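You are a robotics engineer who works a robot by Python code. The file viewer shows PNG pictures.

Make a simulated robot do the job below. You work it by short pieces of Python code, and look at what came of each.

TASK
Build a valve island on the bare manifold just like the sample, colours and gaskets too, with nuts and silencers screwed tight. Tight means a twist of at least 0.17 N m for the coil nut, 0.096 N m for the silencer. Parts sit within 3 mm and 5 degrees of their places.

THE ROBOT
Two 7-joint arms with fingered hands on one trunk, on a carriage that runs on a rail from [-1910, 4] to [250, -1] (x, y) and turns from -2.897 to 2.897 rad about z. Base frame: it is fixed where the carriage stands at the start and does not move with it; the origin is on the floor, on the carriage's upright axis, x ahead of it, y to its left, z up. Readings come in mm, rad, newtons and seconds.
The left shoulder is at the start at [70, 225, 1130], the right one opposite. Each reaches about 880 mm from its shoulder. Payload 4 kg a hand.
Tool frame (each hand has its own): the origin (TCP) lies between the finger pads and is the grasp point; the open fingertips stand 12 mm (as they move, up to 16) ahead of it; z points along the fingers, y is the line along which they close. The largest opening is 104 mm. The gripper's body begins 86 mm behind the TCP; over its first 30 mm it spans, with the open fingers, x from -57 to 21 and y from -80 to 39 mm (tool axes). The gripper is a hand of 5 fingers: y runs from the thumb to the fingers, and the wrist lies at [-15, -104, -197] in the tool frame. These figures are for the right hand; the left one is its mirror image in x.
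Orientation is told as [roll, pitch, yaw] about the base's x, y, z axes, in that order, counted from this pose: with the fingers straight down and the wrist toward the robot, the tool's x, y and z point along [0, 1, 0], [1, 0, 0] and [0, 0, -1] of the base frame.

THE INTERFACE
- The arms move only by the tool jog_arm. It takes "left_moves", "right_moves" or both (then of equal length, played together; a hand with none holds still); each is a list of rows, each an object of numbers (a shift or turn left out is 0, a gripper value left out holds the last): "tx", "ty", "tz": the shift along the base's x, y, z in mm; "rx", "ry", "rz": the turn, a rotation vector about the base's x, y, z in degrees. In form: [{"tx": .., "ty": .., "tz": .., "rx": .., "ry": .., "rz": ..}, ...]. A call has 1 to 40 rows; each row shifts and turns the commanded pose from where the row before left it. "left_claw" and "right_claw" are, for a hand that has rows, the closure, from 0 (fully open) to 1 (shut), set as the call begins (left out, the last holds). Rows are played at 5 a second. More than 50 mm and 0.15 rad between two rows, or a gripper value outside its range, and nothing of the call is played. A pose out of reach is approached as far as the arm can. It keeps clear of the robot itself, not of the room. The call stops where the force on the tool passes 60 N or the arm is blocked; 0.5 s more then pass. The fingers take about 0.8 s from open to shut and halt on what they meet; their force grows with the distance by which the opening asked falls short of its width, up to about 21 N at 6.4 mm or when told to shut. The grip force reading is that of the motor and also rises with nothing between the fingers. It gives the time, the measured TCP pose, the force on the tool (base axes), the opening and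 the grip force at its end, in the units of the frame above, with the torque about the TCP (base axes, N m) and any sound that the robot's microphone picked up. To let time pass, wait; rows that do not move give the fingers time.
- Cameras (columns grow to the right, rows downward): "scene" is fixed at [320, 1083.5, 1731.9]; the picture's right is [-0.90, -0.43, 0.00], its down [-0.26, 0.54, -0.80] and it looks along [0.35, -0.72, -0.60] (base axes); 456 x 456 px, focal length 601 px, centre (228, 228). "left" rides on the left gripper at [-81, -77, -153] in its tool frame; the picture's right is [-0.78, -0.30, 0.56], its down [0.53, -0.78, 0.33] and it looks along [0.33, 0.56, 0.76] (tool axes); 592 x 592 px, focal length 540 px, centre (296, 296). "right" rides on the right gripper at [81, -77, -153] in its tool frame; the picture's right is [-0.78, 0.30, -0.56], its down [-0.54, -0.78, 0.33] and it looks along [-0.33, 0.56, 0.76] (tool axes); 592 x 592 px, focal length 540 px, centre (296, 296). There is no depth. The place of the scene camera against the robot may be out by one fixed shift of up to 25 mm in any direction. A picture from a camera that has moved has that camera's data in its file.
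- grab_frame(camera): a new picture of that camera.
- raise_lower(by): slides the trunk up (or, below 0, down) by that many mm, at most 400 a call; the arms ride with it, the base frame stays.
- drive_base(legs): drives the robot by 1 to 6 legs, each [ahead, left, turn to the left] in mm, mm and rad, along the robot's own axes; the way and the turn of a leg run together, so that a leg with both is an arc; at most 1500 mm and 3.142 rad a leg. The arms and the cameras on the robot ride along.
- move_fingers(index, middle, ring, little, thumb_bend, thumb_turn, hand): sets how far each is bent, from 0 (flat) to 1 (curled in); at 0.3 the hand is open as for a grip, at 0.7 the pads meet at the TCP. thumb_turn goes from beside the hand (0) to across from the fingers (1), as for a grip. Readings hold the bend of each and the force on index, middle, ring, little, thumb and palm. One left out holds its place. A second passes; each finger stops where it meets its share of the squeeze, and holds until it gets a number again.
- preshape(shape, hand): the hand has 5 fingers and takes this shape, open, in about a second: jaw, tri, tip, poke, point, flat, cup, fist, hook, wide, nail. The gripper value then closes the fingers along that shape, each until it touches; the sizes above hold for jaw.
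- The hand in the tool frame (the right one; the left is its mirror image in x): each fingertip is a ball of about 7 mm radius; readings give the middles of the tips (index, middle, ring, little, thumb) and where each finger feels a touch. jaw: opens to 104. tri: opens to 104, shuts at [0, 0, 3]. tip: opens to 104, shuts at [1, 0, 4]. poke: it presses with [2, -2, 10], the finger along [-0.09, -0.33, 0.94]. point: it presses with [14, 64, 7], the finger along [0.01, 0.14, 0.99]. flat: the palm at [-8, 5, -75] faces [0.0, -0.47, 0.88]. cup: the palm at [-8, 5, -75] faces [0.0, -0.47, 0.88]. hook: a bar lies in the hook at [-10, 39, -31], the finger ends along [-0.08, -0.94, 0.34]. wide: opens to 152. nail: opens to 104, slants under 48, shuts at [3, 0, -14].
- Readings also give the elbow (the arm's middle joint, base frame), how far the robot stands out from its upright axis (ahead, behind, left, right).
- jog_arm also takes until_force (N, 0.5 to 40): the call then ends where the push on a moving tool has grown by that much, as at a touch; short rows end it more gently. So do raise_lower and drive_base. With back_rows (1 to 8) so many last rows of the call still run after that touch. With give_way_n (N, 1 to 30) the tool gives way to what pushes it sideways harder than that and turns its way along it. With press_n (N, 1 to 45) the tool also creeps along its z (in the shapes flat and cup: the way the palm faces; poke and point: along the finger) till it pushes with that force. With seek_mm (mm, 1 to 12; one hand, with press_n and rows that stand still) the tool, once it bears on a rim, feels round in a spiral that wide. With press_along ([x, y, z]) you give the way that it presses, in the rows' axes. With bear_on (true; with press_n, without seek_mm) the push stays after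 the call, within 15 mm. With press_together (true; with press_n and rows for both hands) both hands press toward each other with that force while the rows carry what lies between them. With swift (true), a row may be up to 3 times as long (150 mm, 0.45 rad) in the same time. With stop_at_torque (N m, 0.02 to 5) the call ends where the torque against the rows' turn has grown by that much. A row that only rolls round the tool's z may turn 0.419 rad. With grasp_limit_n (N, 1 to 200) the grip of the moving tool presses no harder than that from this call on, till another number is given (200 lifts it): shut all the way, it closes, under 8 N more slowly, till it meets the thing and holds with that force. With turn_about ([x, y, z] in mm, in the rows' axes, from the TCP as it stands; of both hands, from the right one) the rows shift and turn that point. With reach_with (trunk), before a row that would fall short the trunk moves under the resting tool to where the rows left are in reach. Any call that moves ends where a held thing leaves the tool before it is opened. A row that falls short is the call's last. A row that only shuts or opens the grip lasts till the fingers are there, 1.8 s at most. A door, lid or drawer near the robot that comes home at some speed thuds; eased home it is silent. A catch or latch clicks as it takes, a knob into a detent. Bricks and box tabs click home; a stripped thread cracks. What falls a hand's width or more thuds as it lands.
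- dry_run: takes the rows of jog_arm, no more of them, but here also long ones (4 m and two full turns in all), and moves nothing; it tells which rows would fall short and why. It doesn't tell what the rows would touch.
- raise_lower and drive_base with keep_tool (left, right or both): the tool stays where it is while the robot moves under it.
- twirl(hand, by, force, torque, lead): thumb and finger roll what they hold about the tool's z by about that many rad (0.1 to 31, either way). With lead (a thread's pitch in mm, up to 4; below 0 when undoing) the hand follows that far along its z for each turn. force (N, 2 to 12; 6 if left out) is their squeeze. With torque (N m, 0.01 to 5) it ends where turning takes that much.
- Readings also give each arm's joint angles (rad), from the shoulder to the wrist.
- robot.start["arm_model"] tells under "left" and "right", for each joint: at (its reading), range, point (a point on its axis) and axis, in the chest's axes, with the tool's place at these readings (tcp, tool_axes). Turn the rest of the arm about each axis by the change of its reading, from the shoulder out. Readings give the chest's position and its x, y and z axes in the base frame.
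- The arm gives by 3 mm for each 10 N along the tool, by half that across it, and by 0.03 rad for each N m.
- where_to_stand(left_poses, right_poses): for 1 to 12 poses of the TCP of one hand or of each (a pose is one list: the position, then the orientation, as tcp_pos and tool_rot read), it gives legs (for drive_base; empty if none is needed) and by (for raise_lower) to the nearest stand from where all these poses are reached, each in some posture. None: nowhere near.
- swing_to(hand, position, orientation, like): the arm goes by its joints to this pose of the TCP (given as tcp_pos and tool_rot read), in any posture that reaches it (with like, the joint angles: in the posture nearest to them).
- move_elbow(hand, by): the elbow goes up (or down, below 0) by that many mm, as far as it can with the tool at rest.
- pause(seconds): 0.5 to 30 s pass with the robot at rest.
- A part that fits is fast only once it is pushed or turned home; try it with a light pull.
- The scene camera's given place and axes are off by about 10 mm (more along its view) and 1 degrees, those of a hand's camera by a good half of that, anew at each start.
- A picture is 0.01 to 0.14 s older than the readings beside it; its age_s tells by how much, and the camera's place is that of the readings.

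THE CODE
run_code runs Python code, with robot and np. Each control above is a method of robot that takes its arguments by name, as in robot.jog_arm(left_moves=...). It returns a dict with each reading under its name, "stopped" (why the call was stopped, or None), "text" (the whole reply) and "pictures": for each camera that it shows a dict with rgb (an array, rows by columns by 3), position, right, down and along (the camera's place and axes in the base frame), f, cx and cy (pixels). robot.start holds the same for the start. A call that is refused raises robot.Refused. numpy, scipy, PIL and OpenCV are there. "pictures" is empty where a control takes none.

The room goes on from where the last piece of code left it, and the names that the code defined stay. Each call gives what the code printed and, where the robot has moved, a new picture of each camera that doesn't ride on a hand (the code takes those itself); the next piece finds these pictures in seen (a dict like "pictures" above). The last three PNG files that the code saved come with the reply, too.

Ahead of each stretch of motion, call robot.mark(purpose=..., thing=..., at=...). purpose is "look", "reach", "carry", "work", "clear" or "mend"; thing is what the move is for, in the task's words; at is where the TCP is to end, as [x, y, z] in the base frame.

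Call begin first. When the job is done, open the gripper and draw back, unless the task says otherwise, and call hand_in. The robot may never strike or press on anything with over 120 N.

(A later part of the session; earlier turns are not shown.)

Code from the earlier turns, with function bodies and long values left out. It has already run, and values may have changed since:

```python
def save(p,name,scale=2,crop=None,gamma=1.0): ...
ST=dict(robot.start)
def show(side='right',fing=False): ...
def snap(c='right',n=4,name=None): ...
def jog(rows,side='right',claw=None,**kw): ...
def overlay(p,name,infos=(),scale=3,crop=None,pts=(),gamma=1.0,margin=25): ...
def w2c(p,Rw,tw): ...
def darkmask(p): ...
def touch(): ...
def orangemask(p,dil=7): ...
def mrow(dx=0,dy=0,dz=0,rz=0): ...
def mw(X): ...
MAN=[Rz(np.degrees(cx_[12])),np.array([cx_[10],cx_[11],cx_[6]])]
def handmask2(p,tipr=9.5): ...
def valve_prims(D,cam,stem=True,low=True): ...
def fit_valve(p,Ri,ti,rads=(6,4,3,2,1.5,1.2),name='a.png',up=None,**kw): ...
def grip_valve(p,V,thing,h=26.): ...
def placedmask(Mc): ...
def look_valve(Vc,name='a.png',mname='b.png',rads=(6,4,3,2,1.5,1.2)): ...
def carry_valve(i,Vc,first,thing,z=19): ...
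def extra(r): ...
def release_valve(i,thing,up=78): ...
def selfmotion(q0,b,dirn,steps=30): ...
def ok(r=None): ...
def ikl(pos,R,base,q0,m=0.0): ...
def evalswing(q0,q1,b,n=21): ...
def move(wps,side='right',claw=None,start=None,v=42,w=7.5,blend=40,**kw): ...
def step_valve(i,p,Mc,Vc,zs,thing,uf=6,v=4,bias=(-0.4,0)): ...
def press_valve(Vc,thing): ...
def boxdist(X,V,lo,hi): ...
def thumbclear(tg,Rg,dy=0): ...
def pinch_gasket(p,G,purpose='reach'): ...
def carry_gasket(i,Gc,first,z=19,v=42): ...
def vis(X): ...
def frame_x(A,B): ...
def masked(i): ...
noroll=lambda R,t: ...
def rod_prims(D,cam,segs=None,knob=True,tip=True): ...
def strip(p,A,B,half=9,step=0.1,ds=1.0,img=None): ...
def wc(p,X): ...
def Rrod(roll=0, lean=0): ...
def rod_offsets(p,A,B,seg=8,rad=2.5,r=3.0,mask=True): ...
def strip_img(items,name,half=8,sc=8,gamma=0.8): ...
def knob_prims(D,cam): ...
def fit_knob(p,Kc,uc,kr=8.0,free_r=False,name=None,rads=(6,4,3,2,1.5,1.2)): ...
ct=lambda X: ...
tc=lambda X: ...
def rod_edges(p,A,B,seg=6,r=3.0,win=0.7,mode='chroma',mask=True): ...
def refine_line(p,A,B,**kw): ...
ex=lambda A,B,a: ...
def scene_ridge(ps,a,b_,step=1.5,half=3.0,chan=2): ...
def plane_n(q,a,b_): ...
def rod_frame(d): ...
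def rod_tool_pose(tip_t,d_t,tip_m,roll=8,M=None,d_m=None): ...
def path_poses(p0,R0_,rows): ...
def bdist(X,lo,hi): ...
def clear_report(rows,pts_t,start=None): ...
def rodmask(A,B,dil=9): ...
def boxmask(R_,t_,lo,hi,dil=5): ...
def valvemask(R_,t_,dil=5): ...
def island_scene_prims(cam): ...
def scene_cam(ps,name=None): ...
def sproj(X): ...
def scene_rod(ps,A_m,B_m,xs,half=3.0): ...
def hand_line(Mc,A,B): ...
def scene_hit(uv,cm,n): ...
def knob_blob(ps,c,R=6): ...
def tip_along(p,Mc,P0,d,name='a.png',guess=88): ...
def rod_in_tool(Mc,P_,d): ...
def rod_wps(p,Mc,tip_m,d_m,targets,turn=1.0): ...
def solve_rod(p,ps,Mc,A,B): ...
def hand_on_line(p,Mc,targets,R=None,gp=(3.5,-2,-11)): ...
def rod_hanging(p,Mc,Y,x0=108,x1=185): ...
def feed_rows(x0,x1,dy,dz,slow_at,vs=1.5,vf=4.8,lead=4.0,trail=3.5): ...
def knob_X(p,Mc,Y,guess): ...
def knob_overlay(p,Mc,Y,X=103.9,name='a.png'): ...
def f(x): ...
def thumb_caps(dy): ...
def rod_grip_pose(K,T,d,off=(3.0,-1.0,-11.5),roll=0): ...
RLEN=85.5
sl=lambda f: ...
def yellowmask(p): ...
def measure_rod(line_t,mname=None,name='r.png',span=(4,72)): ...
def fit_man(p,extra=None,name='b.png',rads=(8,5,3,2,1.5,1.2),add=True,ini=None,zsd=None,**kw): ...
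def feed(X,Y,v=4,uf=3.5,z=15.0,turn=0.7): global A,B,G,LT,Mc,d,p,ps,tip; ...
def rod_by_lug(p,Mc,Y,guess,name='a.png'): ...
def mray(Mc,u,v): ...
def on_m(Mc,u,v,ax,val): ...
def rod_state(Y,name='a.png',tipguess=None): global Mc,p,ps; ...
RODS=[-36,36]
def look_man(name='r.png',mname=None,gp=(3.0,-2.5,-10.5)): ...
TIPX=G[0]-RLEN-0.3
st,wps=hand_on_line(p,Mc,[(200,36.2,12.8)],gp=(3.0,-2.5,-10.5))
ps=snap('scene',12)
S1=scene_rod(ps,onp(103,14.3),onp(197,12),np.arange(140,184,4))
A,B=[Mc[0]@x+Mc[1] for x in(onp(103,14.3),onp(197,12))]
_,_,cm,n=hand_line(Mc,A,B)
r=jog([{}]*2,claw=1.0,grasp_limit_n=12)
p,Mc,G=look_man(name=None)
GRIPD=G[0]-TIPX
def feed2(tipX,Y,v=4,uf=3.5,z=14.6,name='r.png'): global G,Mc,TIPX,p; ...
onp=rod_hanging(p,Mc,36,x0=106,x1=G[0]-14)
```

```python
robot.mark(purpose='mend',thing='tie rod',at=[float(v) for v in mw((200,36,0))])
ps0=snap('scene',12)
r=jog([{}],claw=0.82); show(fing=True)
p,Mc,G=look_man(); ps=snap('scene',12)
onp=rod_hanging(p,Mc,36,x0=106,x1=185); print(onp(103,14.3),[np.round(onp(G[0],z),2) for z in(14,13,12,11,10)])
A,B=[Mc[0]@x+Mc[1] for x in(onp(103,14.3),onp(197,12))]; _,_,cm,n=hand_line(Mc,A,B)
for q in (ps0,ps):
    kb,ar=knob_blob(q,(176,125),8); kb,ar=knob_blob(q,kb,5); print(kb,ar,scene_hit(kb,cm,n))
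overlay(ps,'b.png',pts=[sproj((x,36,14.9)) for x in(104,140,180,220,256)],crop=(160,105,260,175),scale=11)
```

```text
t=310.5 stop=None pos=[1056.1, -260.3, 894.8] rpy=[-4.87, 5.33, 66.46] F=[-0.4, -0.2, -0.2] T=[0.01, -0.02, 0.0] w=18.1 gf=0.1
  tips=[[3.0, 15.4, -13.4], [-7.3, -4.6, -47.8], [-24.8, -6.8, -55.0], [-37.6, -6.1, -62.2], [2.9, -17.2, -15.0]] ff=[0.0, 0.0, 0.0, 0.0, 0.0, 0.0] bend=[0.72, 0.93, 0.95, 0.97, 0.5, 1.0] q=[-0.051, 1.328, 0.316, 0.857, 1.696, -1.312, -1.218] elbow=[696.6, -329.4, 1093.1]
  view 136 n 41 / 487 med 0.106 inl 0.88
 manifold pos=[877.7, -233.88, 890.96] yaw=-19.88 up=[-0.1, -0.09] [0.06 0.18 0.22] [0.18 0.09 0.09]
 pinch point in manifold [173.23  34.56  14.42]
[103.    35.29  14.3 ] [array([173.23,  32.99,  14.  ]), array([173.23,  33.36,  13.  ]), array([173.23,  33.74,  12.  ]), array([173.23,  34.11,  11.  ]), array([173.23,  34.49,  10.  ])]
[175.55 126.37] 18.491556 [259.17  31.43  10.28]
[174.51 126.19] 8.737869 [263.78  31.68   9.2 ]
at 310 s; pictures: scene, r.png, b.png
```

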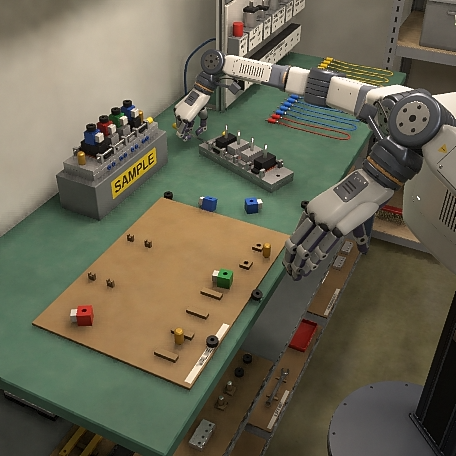

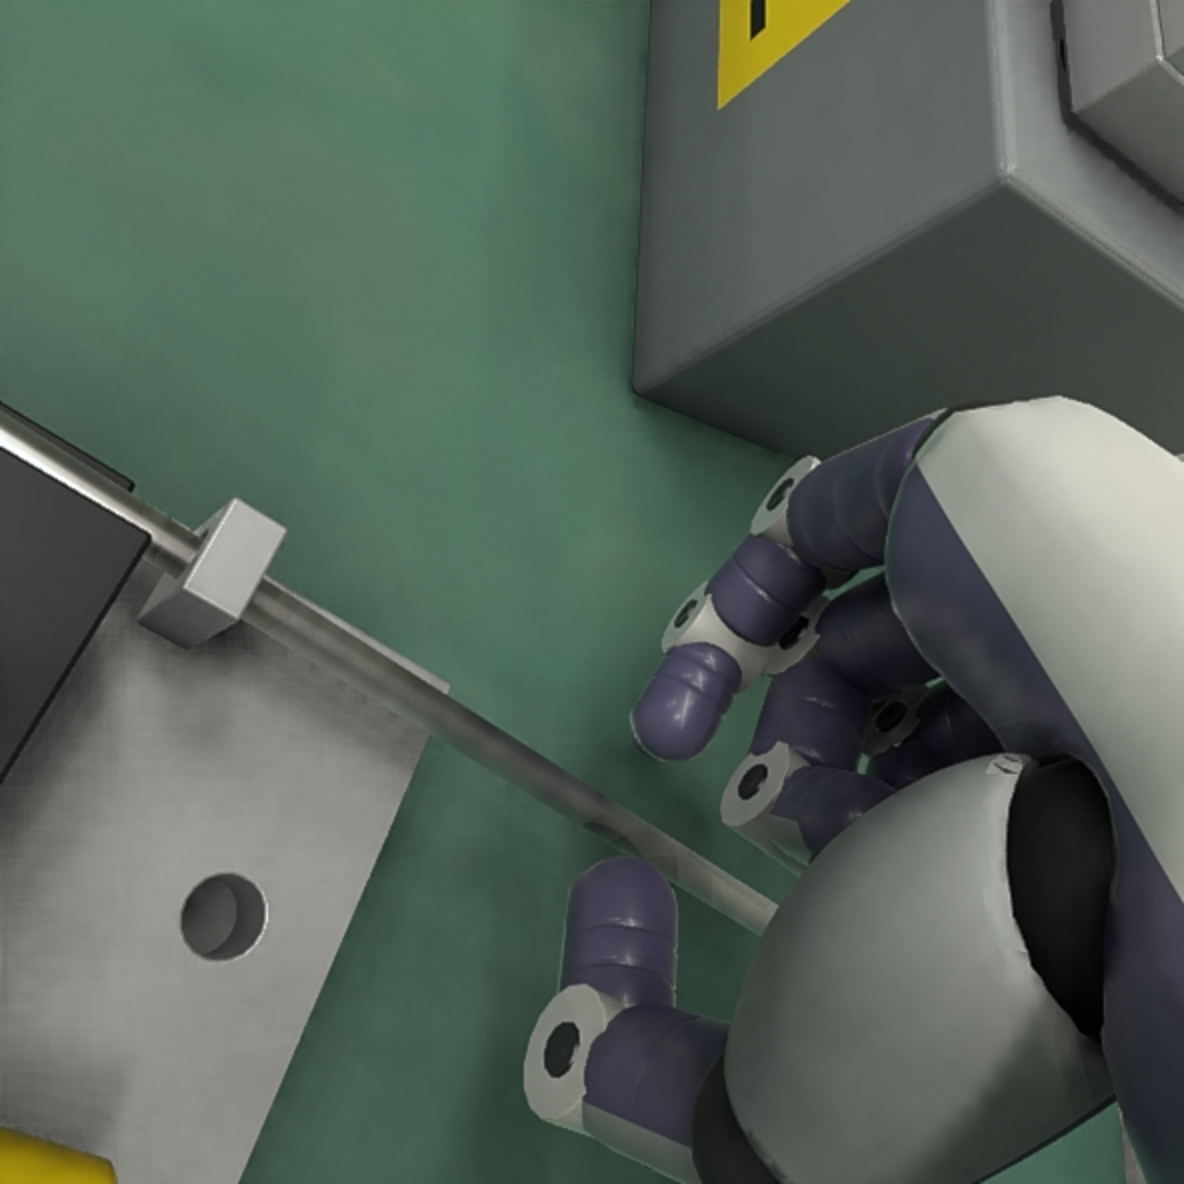

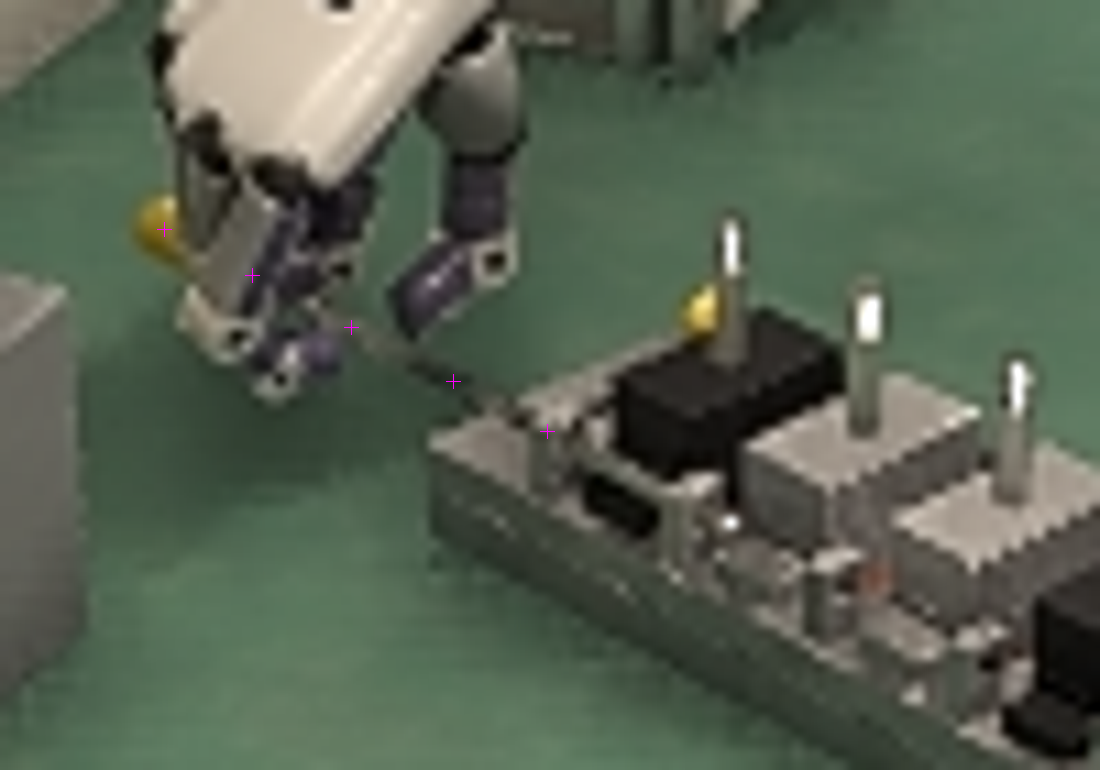

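```python
TIPX=35.0
st,wps=hand_on_line(p,Mc,[(202,33.6,9.5)],gp=(3.0,-2.5,-10.5))
r=move(wps,start=st,v=10,blend=7)
p,Mc,G=look_man()
onp=rod_hanging(p,Mc,36); print(onp(103,14.3),[np.round(onp(G[0],z),2) for z in(13,12,11,10)])
print('rod in tool',ct(Mc[0]@onp(G[0],11.6)+Mc[1]))
```

```text
t=311.8 stop=None pos=[1084.4, -271.0, 888.2] rpy=[-4.76, 5.33, 66.46] F=[-0.4, -0.6, 0.5] T=[0.0, -0.01, 0.01] w=18.1 gf=0.0
   q [0.562, 1.272, -0.084, 0.536, 1.541, -1.391, -1.382] elbow [734.2, -285.3, 1096.9] miss [ 1.17  0.12 -2.16]
  view 138 n 26 / 503 med 0.081 inl 0.85
 manifold pos=[877.9, -233.92, 891.08] yaw=-20.12 up=[0.04, -0.02] [0.13 0.19 0.25] [0.23 0.21 0.08]
 pinch point in manifold [202.5   34.75   8.03]
[103.   35.5  14.3] [array([202.5 ,  31.32,  13.  ]), array([202.5 ,  31.71,  12.  ]), array([202.5,  32.1,  11. ]), array([202.5 ,  32.49,  10.  ])]
rod in tool [  2.56  -5.69 -13.77]
at 312 s; pictures: scene, r.png
```

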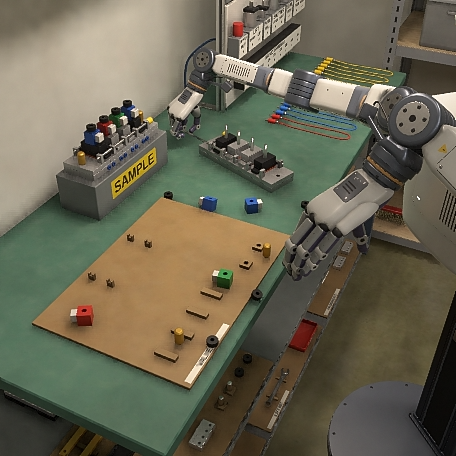

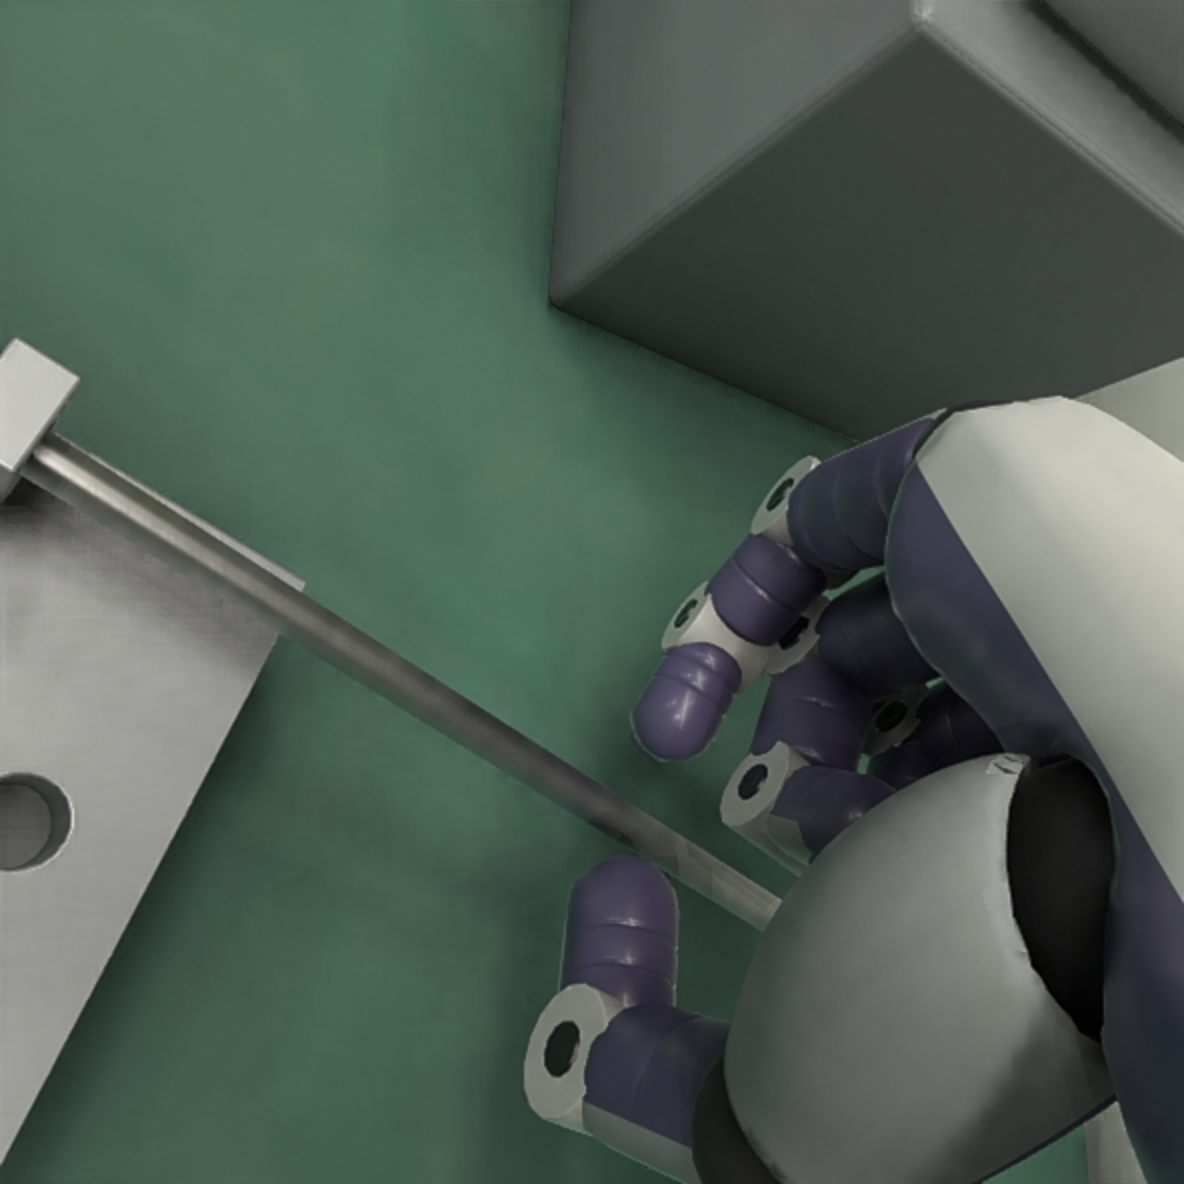

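```python
r=jog([mrow(0,-0.5,1.0),{}],claw=1.0,grasp_limit_n=13); show(fing=True); touch()
def gripped():
    t=ST.get('right_touch'); f=ST['right_finger forces']; return bool(t and t[0] and t[4] and f[0]>3 and f[4]>3)
print(gripped()); p,Mc,G=look_man(); GRIPD=G[0]-TIPX; print(GRIPD)
onp=rod_hanging(p,Mc,36); print(onp(103,14.3),[np.round(onp(G[0],z),2) for z in(13,12,11,10)])
```

```text
t=312.7 stop=None pos=[1084.7, -271.5, 889.7] rpy=[-4.87, 5.21, 66.46] F=[-0.8, 0.7, -0.2] T=[-0.02, -0.01, -0.03] w=5.4 gf=8.1
  tips=[[3.8, 7.1, -12.7], [-7.3, -4.6, -47.8], [-24.8, -6.8, -55.0], [-37.0, -8.0, -62.0], [2.9, -14.3, -14.7]] ff=[0.2, 0.0, 0.0, 0.0, 0.1, 0.0] bend=[0.75, 0.93, 0.95, 0.96, 0.5, 1.0] q=[0.572, 1.274, -0.087, 0.531, 1.536, -1.393, -1.386] elbow=[735.3, -285.6, 1100.2]
  touch None
False
  view 139 n 27 / 503 med 0.061 inl 0.81
 manifold pos=[878.35, -233.64, 891.08] yaw=-20.06 up=[0.03, -0.02] [0.12 0.19 0.25] [0.23 0.21 0.08]
 pinch point in manifold [203.31  34.07   9.47]
168.31472313909313
[103.    35.64  14.3 ] [array([203.31,  31.69,  13.  ]), array([203.31,  32.08,  12.  ]), array([203.31,  32.47,  11.  ]), array([203.31,  32.87,  10.  ])]
at 313 s; pictures: scene, r.png
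```

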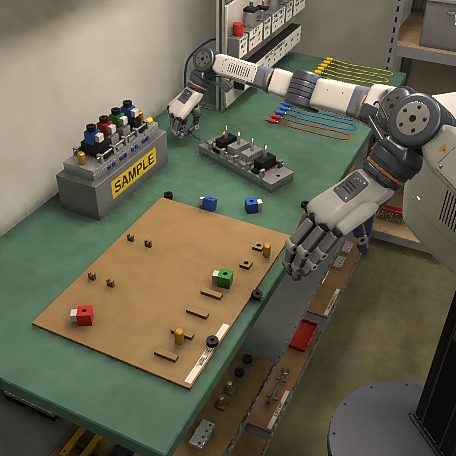

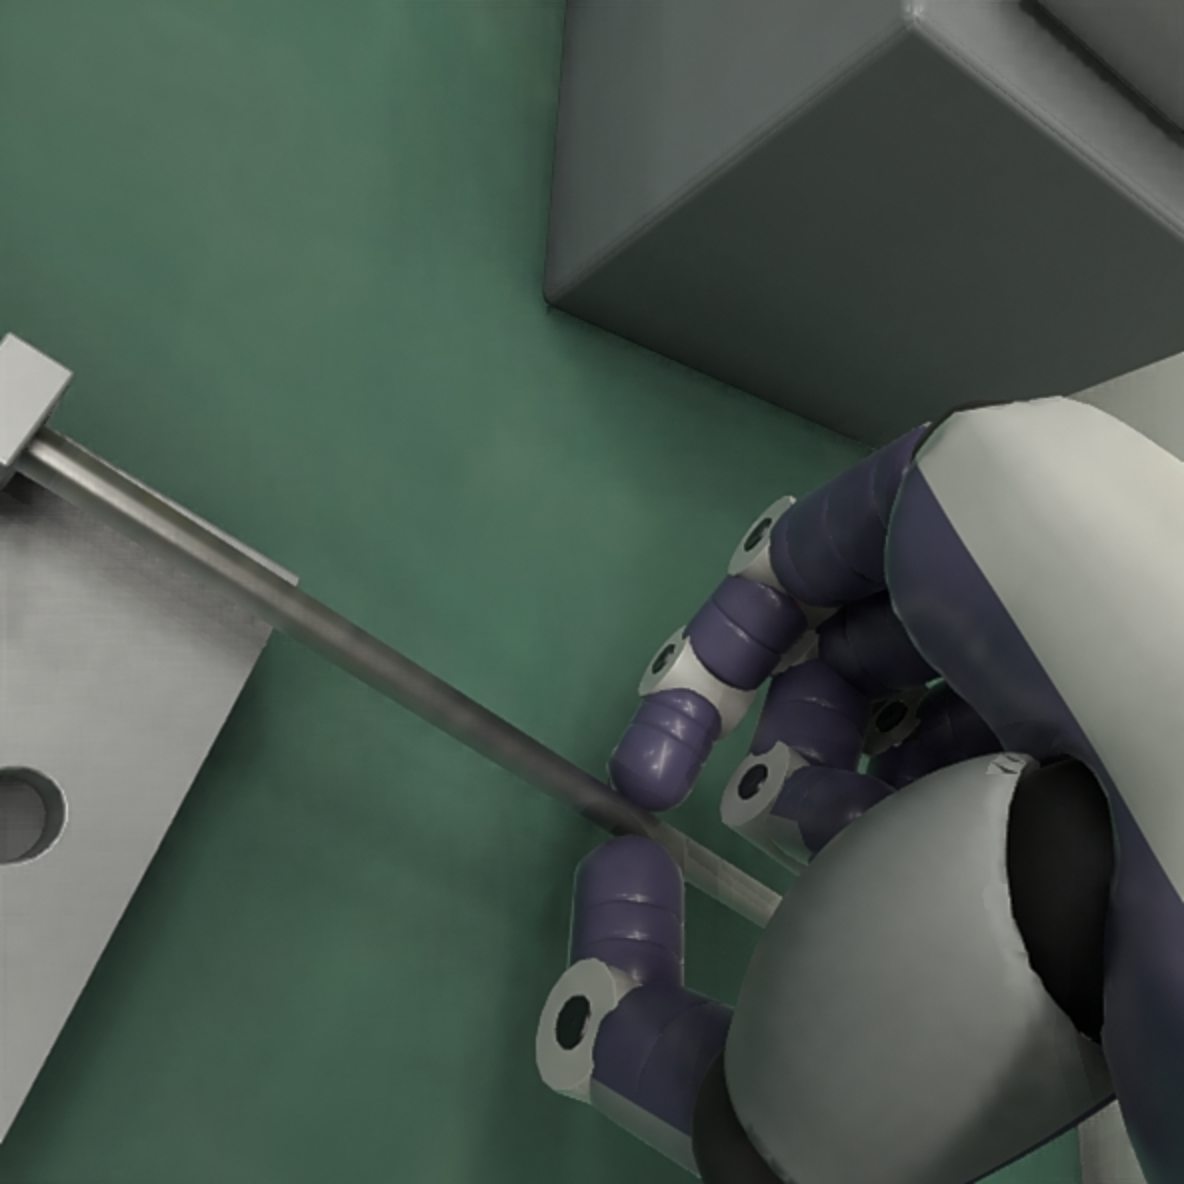

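```python
r=jog([{}]*3,claw=1.0); show(fing=True); touch(); print(gripped()); p,Mc,G=look_man(); GRIPD=G[0]-TIPX; print(GRIPD)
onp=rod_hanging(p,Mc,36); print(onp(103,14.3),[np.round(onp(G[0],z),2) for z in(13,12,11,10)])
```

```text
t=313.9 stop=None pos=[1084.6, -271.4, 889.9] rpy=[-4.87, 5.21, 66.46] F=[0.1, -0.7, 1.5] T=[0.0, 0.02, -0.04] w=0.0 gf=12.6
  tips=[[4.4, 4.3, -13.7], [-8.5, -4.3, -53.8], [-25.1, -7.4, -62.4], [-35.8, -7.9, -67.0], [2.6, -10.1, -16.7]] ff=[10.8, 0.1, 0.1, 0.1, 10.2, 0.1] bend=[0.76, 0.98, 0.99, 1.0, 1.0, 1.0] q=[0.572, 1.274, -0.087, 0.531, 1.536, -1.393, -1.384] elbow=[735.3, -285.6, 1100.2]
  touch [[2.7, -0.4, -12.9], None, None, None, [2.6, -4.1, -13.3]]
True
  view 140 n 26 / 503 med 0.055 inl 0.85
 manifold pos=[878.32, -233.75, 891.09] yaw=-20.06 up=[0.01, -0.01] [0.13 0.19 0.25] [0.23 0.21 0.08]
 pinch point in manifold [203.21  34.26   9.62]
168.2081539502606
[103.    35.58  14.3 ] [array([203.21,  32.15,  13.  ]), array([203.21,  32.54,  12.  ]), array([203.21,  32.93,  11.  ]), array([203.21,  33.33,  10.  ])]
at 314 s; pictures: scene, r.png
```

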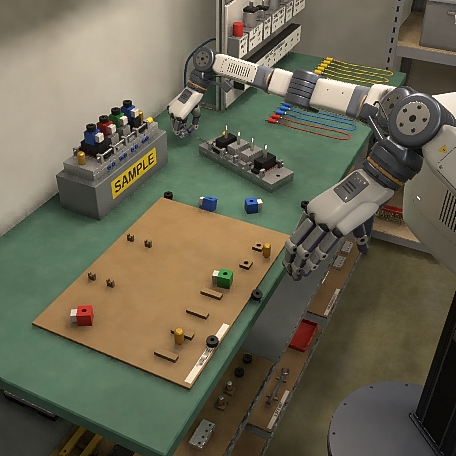

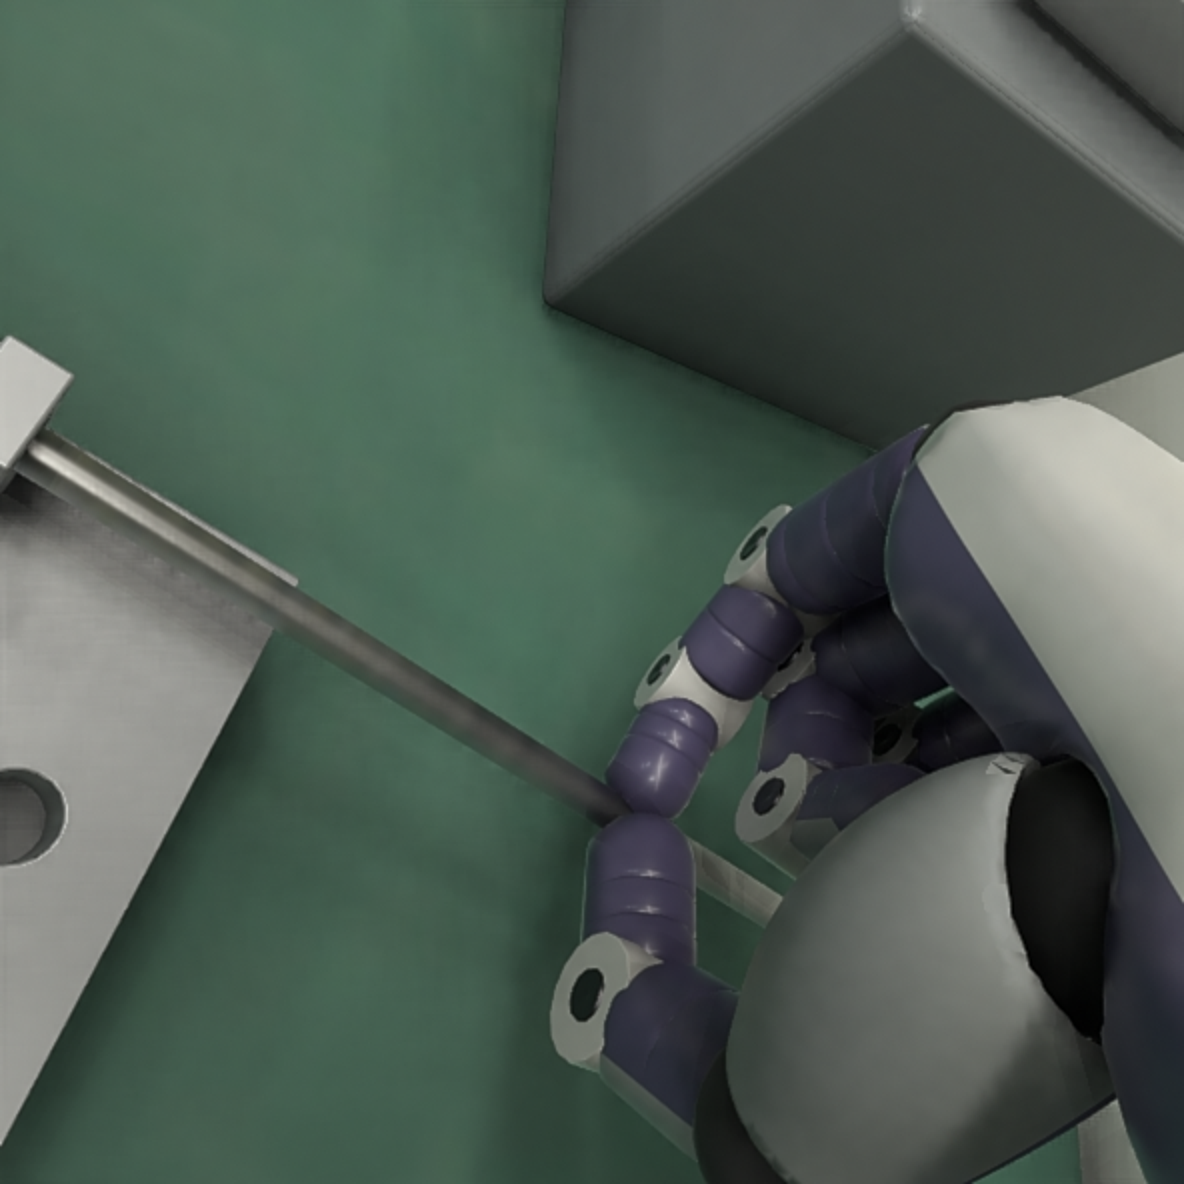

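```python
feed2(8,37.5,z=12.6)
onp=rod_hanging(p,Mc,36,x0=106,x1=G[0]-14); print(onp(100,14.6),onp(G[0],G[2]+2),onp(4,14.6))
```

```text
t=316.1 stop=None pos=[1059.8, -257.9, 892.9] rpy=[-4.87, 5.33, 66.35] F=[0.4, 0.5, -0.6] T=[0.0, 0.01, 0.0] w=0.0 gf=13.0
   q [-0.033, 1.354, 0.232, 0.841, 1.761, -1.279, -1.227] elbow [703.6, -328.9, 1106.4] miss [-1.07  1.18 -0.35]
  view 141 n 39 / 503 med 0.121 inl 0.79
 manifold pos=[877.5, -233.61, 891.14] yaw=-20.09 up=[0.12, 0.02] [0.05 0.18 0.21] [0.19 0.09 0.09]
 pinch point in manifold [175.1   38.21  12.92]
tip X 6.893815643924341
  touch [[3.4, -1.0, -11.8], None, None, None, [2.6, -5.8, -12.6]]
[100.    36.03  14.6 ] [175.1   36.66  14.92] [ 4.   35.06 14.6 ]
at 316 s; pictures: scene, r.png
```

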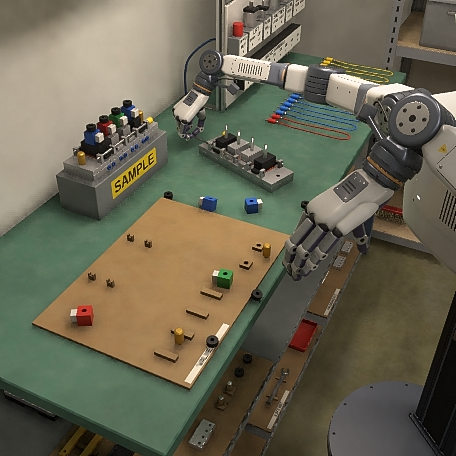

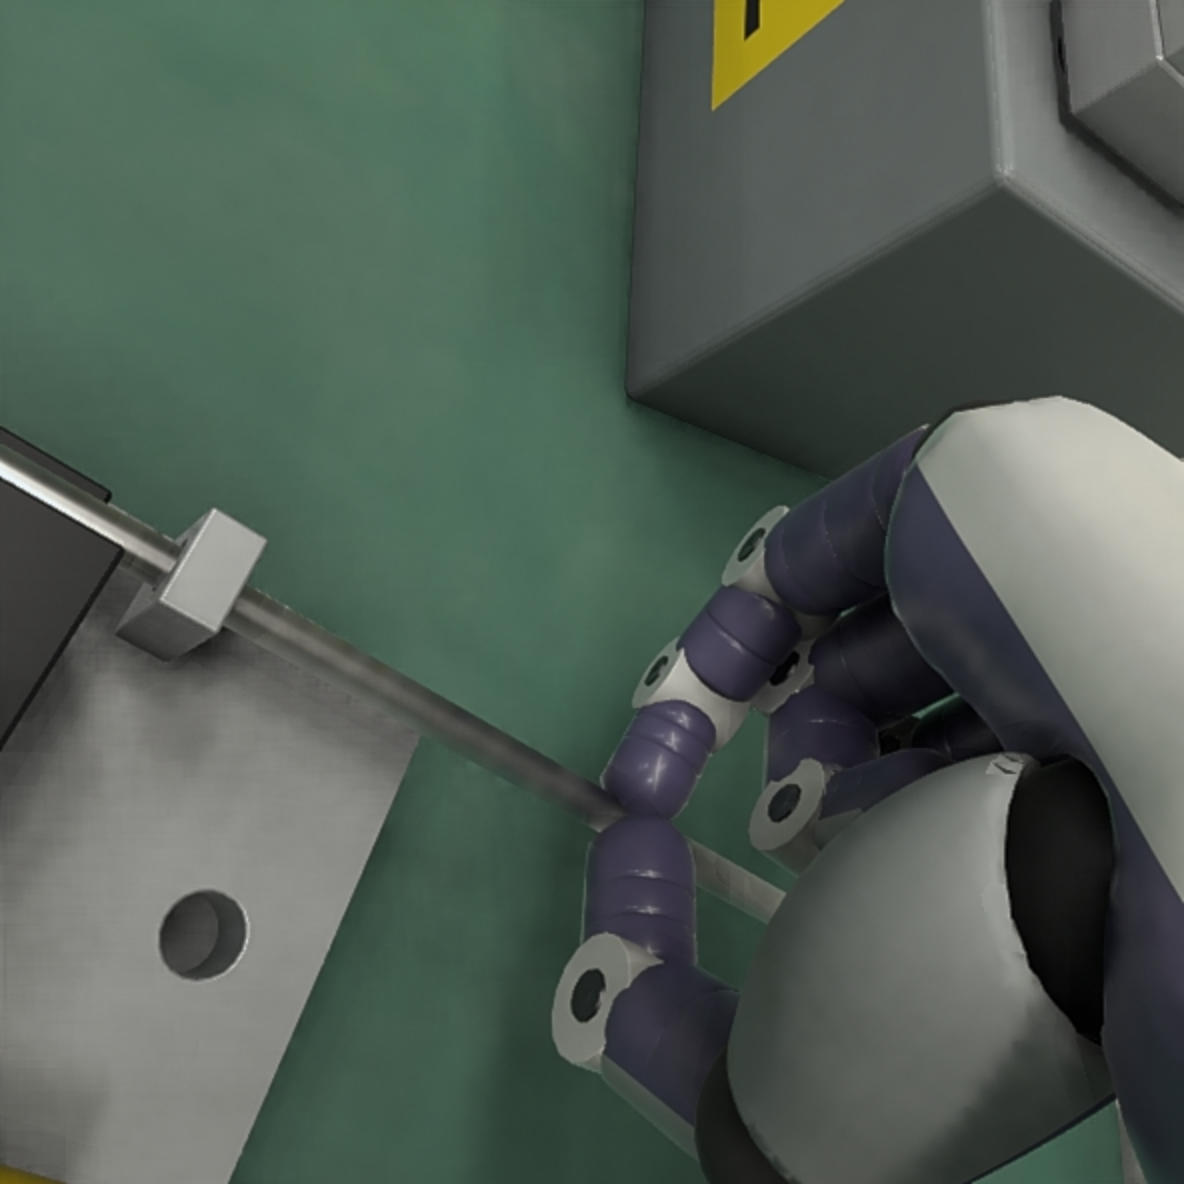

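```python
rows=feed_rows(TIPX,-50.5,-0.4,0,[4,-46],lead=3.5); print(len(rows))
robot.mark(purpose='work',thing='tie rod',at=[float(v) for v in mw((120,36,2))])
r=jog(rows,until_force=3.5); show(); extra(r); p,Mc,G=look_man(); TIPX=G[0]-GRIPD; print('tip X',TIPX); touch()
```

```text
21
t=320.5 stop=None pos=[1005.1, -241.0, 893.5] rpy=[-4.87, 5.33, 66.35] F=[0.5, -0.2, 0.6] T=[-0.02, 0.0, -0.01] w=0.0 gf=13.5
  >> []
  view 142 n 33 / 487 med 0.219 inl 0.91
 manifold pos=[878.29, -234.4, 891.2] yaw=-20.21 up=[-0.29, 0.05] [0.06 0.12 0.22] [0.18 0.09 0.06]
 pinch point in manifold [117.34  37.19  12.84]
tip X -50.87289110957026
  touch [[2.6, -1.1, -10.5], None, None, None, [2.7, -5.3, -12.0]]
at 321 s; pictures: scene, r.png
```

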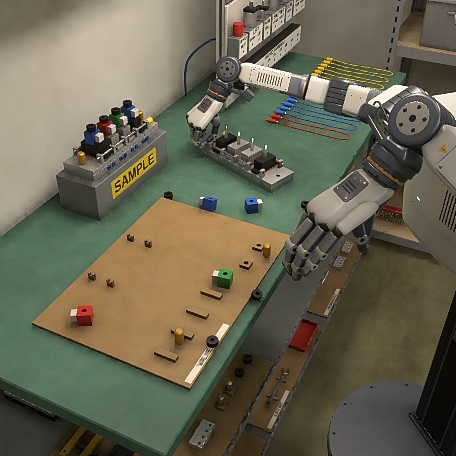

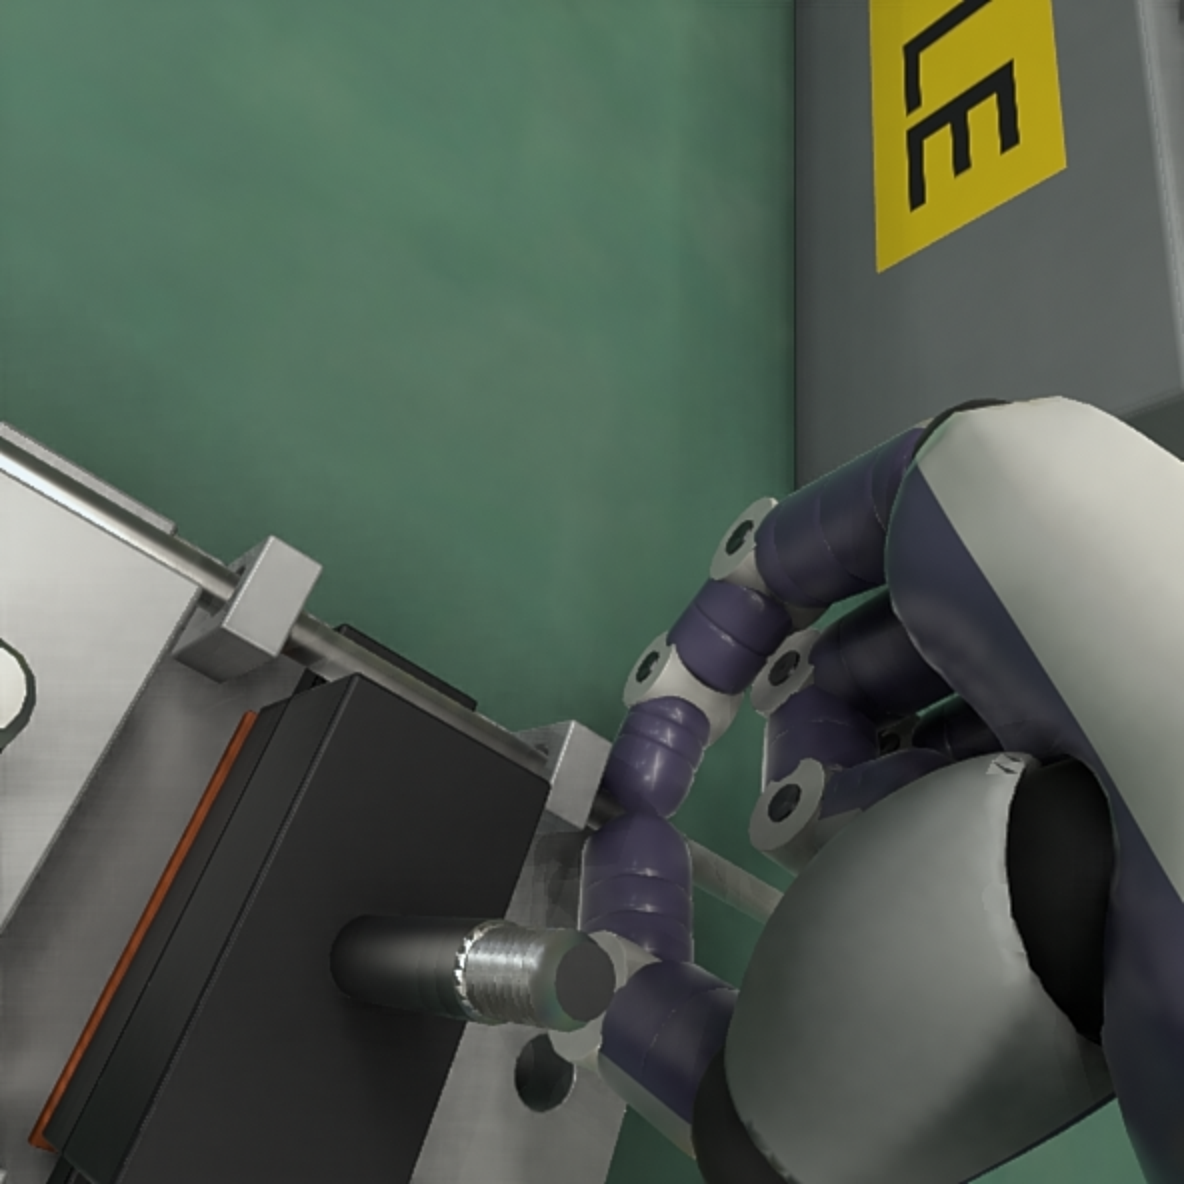

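```python
st,wps=hand_on_line(p,Mc,[(172.5,36,14.5)],gp=(3.0,-2.0,-11.5))
robot.mark(purpose='reach',thing='tie rod',at=[float(v) for v in wps[-1][0]])
r=jog([{}],claw=0.70); show()
r=move(wps,start=st,v=20,blend=12)
p,Mc,G=look_man(gp=(3.0,-2.0,-11.5)); K=knob_X(p,Mc,36,162); print(K,ct(Mc[0]@(K+[9,0,0])+Mc[1]))
```

```text
t=322.1 stop=None pos=[1004.6, -238.1, 893.3] rpy=[-4.87, 5.33, 66.46] F=[0.2, -0.5, 0.5] T=[0.0, 0.03, 0.02] w=32.0 gf=0.0
t=323.3 stop=None pos=[1057.3, -262.1, 896.4] rpy=[-4.76, 5.21, 66.46] F=[-0.5, 0.8, -0.6] T=[0.01, 0.01, 0.01] w=32.0 gf=0.0
   q [-0.11, 1.377, 0.267, 0.855, 1.808, -1.267, -1.225] elbow [702.5, -333.8, 1111.6] miss [ 0.76 -1.21  1.14]
  view 143 n 41 / 503 med 0.112 inl 0.85
 manifold pos=[878.21, -235.07, 890.95] yaw=-19.96 up=[0.08, -0.07] [0.06 0.19 0.21] [0.19 0.09 0.09]
 pinch point in manifold [172.84  35.67  17.43]
[162.49  35.01  14.5 ] [ 4.54 -2.47 -8.64]
at 323 s; pictures: scene, r.png
```

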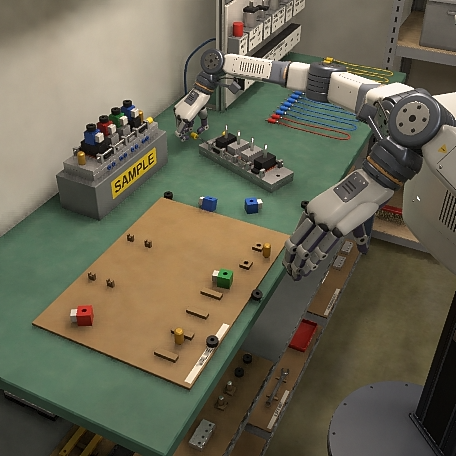

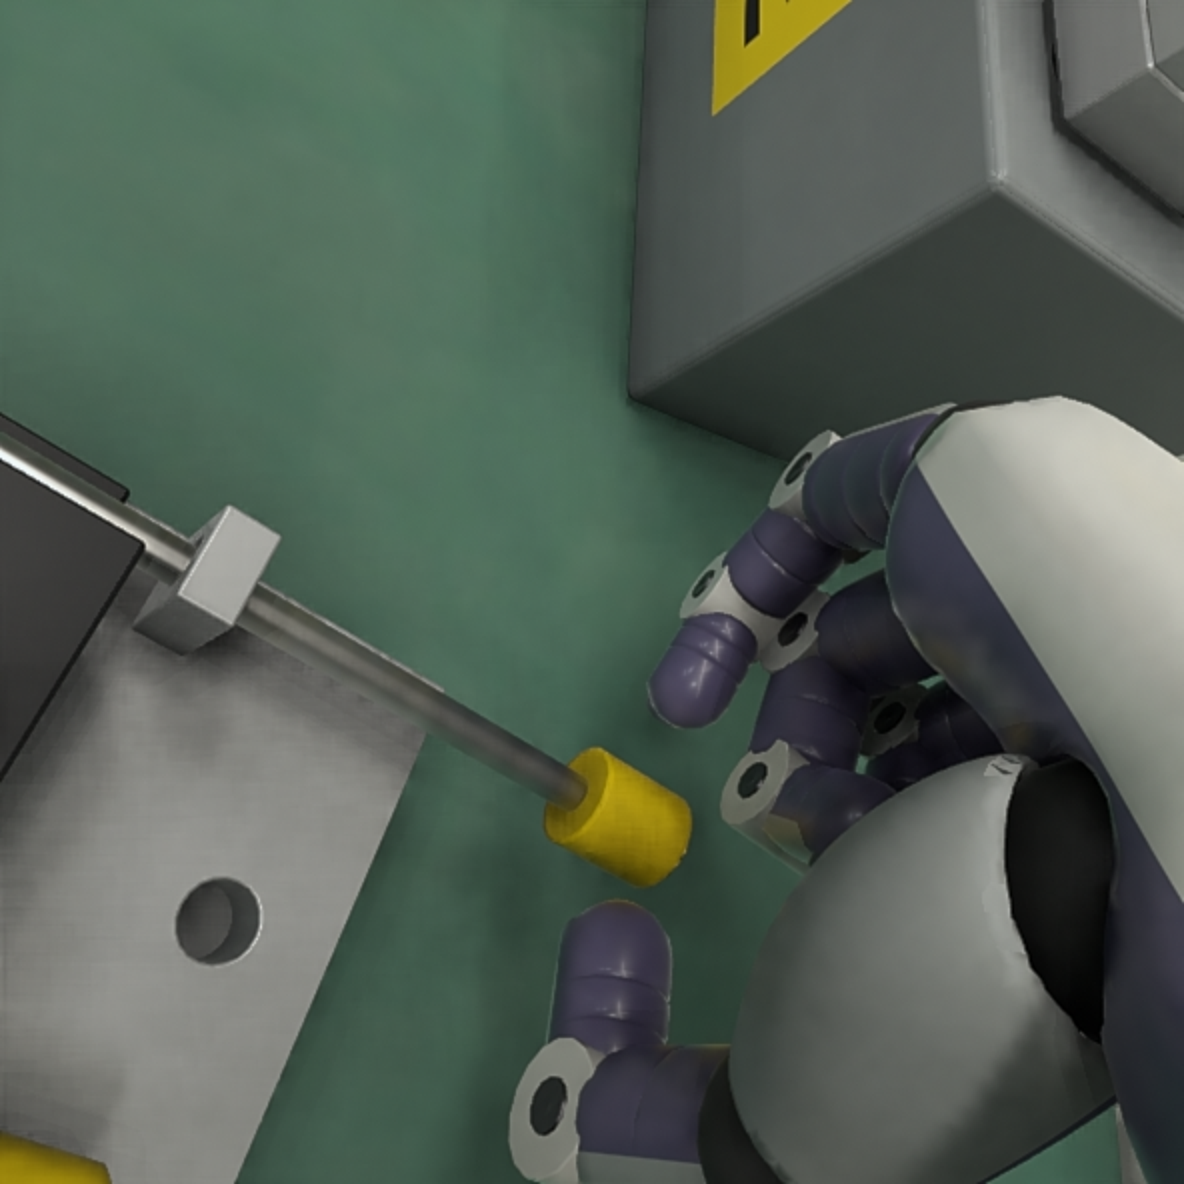

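```python
r=jog([mrow(-0.3,0,-2),mrow(0,0,-1.3)]); r=jog([{}]*2,claw=1.0,grasp_limit_n=8); show(fing=True); touch(); assert gripped()
F=np.array(ST['right_contact_force'])@MAN[0]; print(F)
rows=feed_rows(-50.5,-109.5,float(np.clip(F[1]*0.3,-1,1)),float(np.clip(F[2]*0.3,-1,1)),[-96,-106],lead=3,trail=5); print(len(rows))
robot.mark(purpose='work',thing='tie rod',at=[float(v) for v in mw((116,36,2))])
r=jog(rows,until_force=4); show(); extra(r); p,Mc,G=look_man(); touch(); knob_overlay(p,Mc,36)
```

```text
t=326.4 stop=None pos=[1056.6, -260.0, 891.6] rpy=[-4.87, 5.33, 66.46] F=[-0.5, -0.4, 0.7] T=[-0.02, 0.01, 0.02] w=8.6 gf=8.2
  tips=[[2.1, 10.2, -13.3], [-8.3, -3.4, -56.7], [-25.3, -6.6, -63.5], [-36.8, -6.4, -69.1], [1.9, -15.6, -14.7]] ff=[8.9, 0.1, 0.0, 0.0, 8.4, 0.0] bend=[0.74, 0.99, 1.0, 1.0, 0.5, 1.0] q=[-0.108, 1.37, 0.264, 0.855, 1.805, -1.262, -1.229] elbow=[700.3, -335.0, 1111.2]
  touch [[1.6, 5.0, -11.8], None, None, None, [3.7, -9.5, -12.9]]
[-0.33 -0.55  0.7 ]
22
t=329.3 stop=stopped in row 12 (right hand): the force on the tool changed by as much as was asked; the commanded pose now lies on the row's line, as far along as the tool got pos=[1016.7, -245.7, 891.5] rpy=[-4.76, 5.39, 66.46] F=[-0.4, 3.8, -0.4] T=[-0.03, 0.0, -0.01] w=9.7 gf=8.1
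  >> ["stopped in row 12 (right hand): the force on the tool changed by as much as was asked; the commanded pose now lies on the row's line, as far along as the tool got"]
  view 144 n 40 / 503 med 0.314 inl 0.72
 manifold pos=[877.98, -234.46, 890.92] yaw=-20.03 up=[0.16, -0.11] [0.05 0.14 0.22] [0.17 0.1  0.07]
 pinch point in manifold [130.4   35.8   12.29]
  touch [[2.7, 5.3, -12.3], None, None, None, [2.9, -10.4, -13.2]]
at 329 s; pictures: scene, r.png, a.png
```

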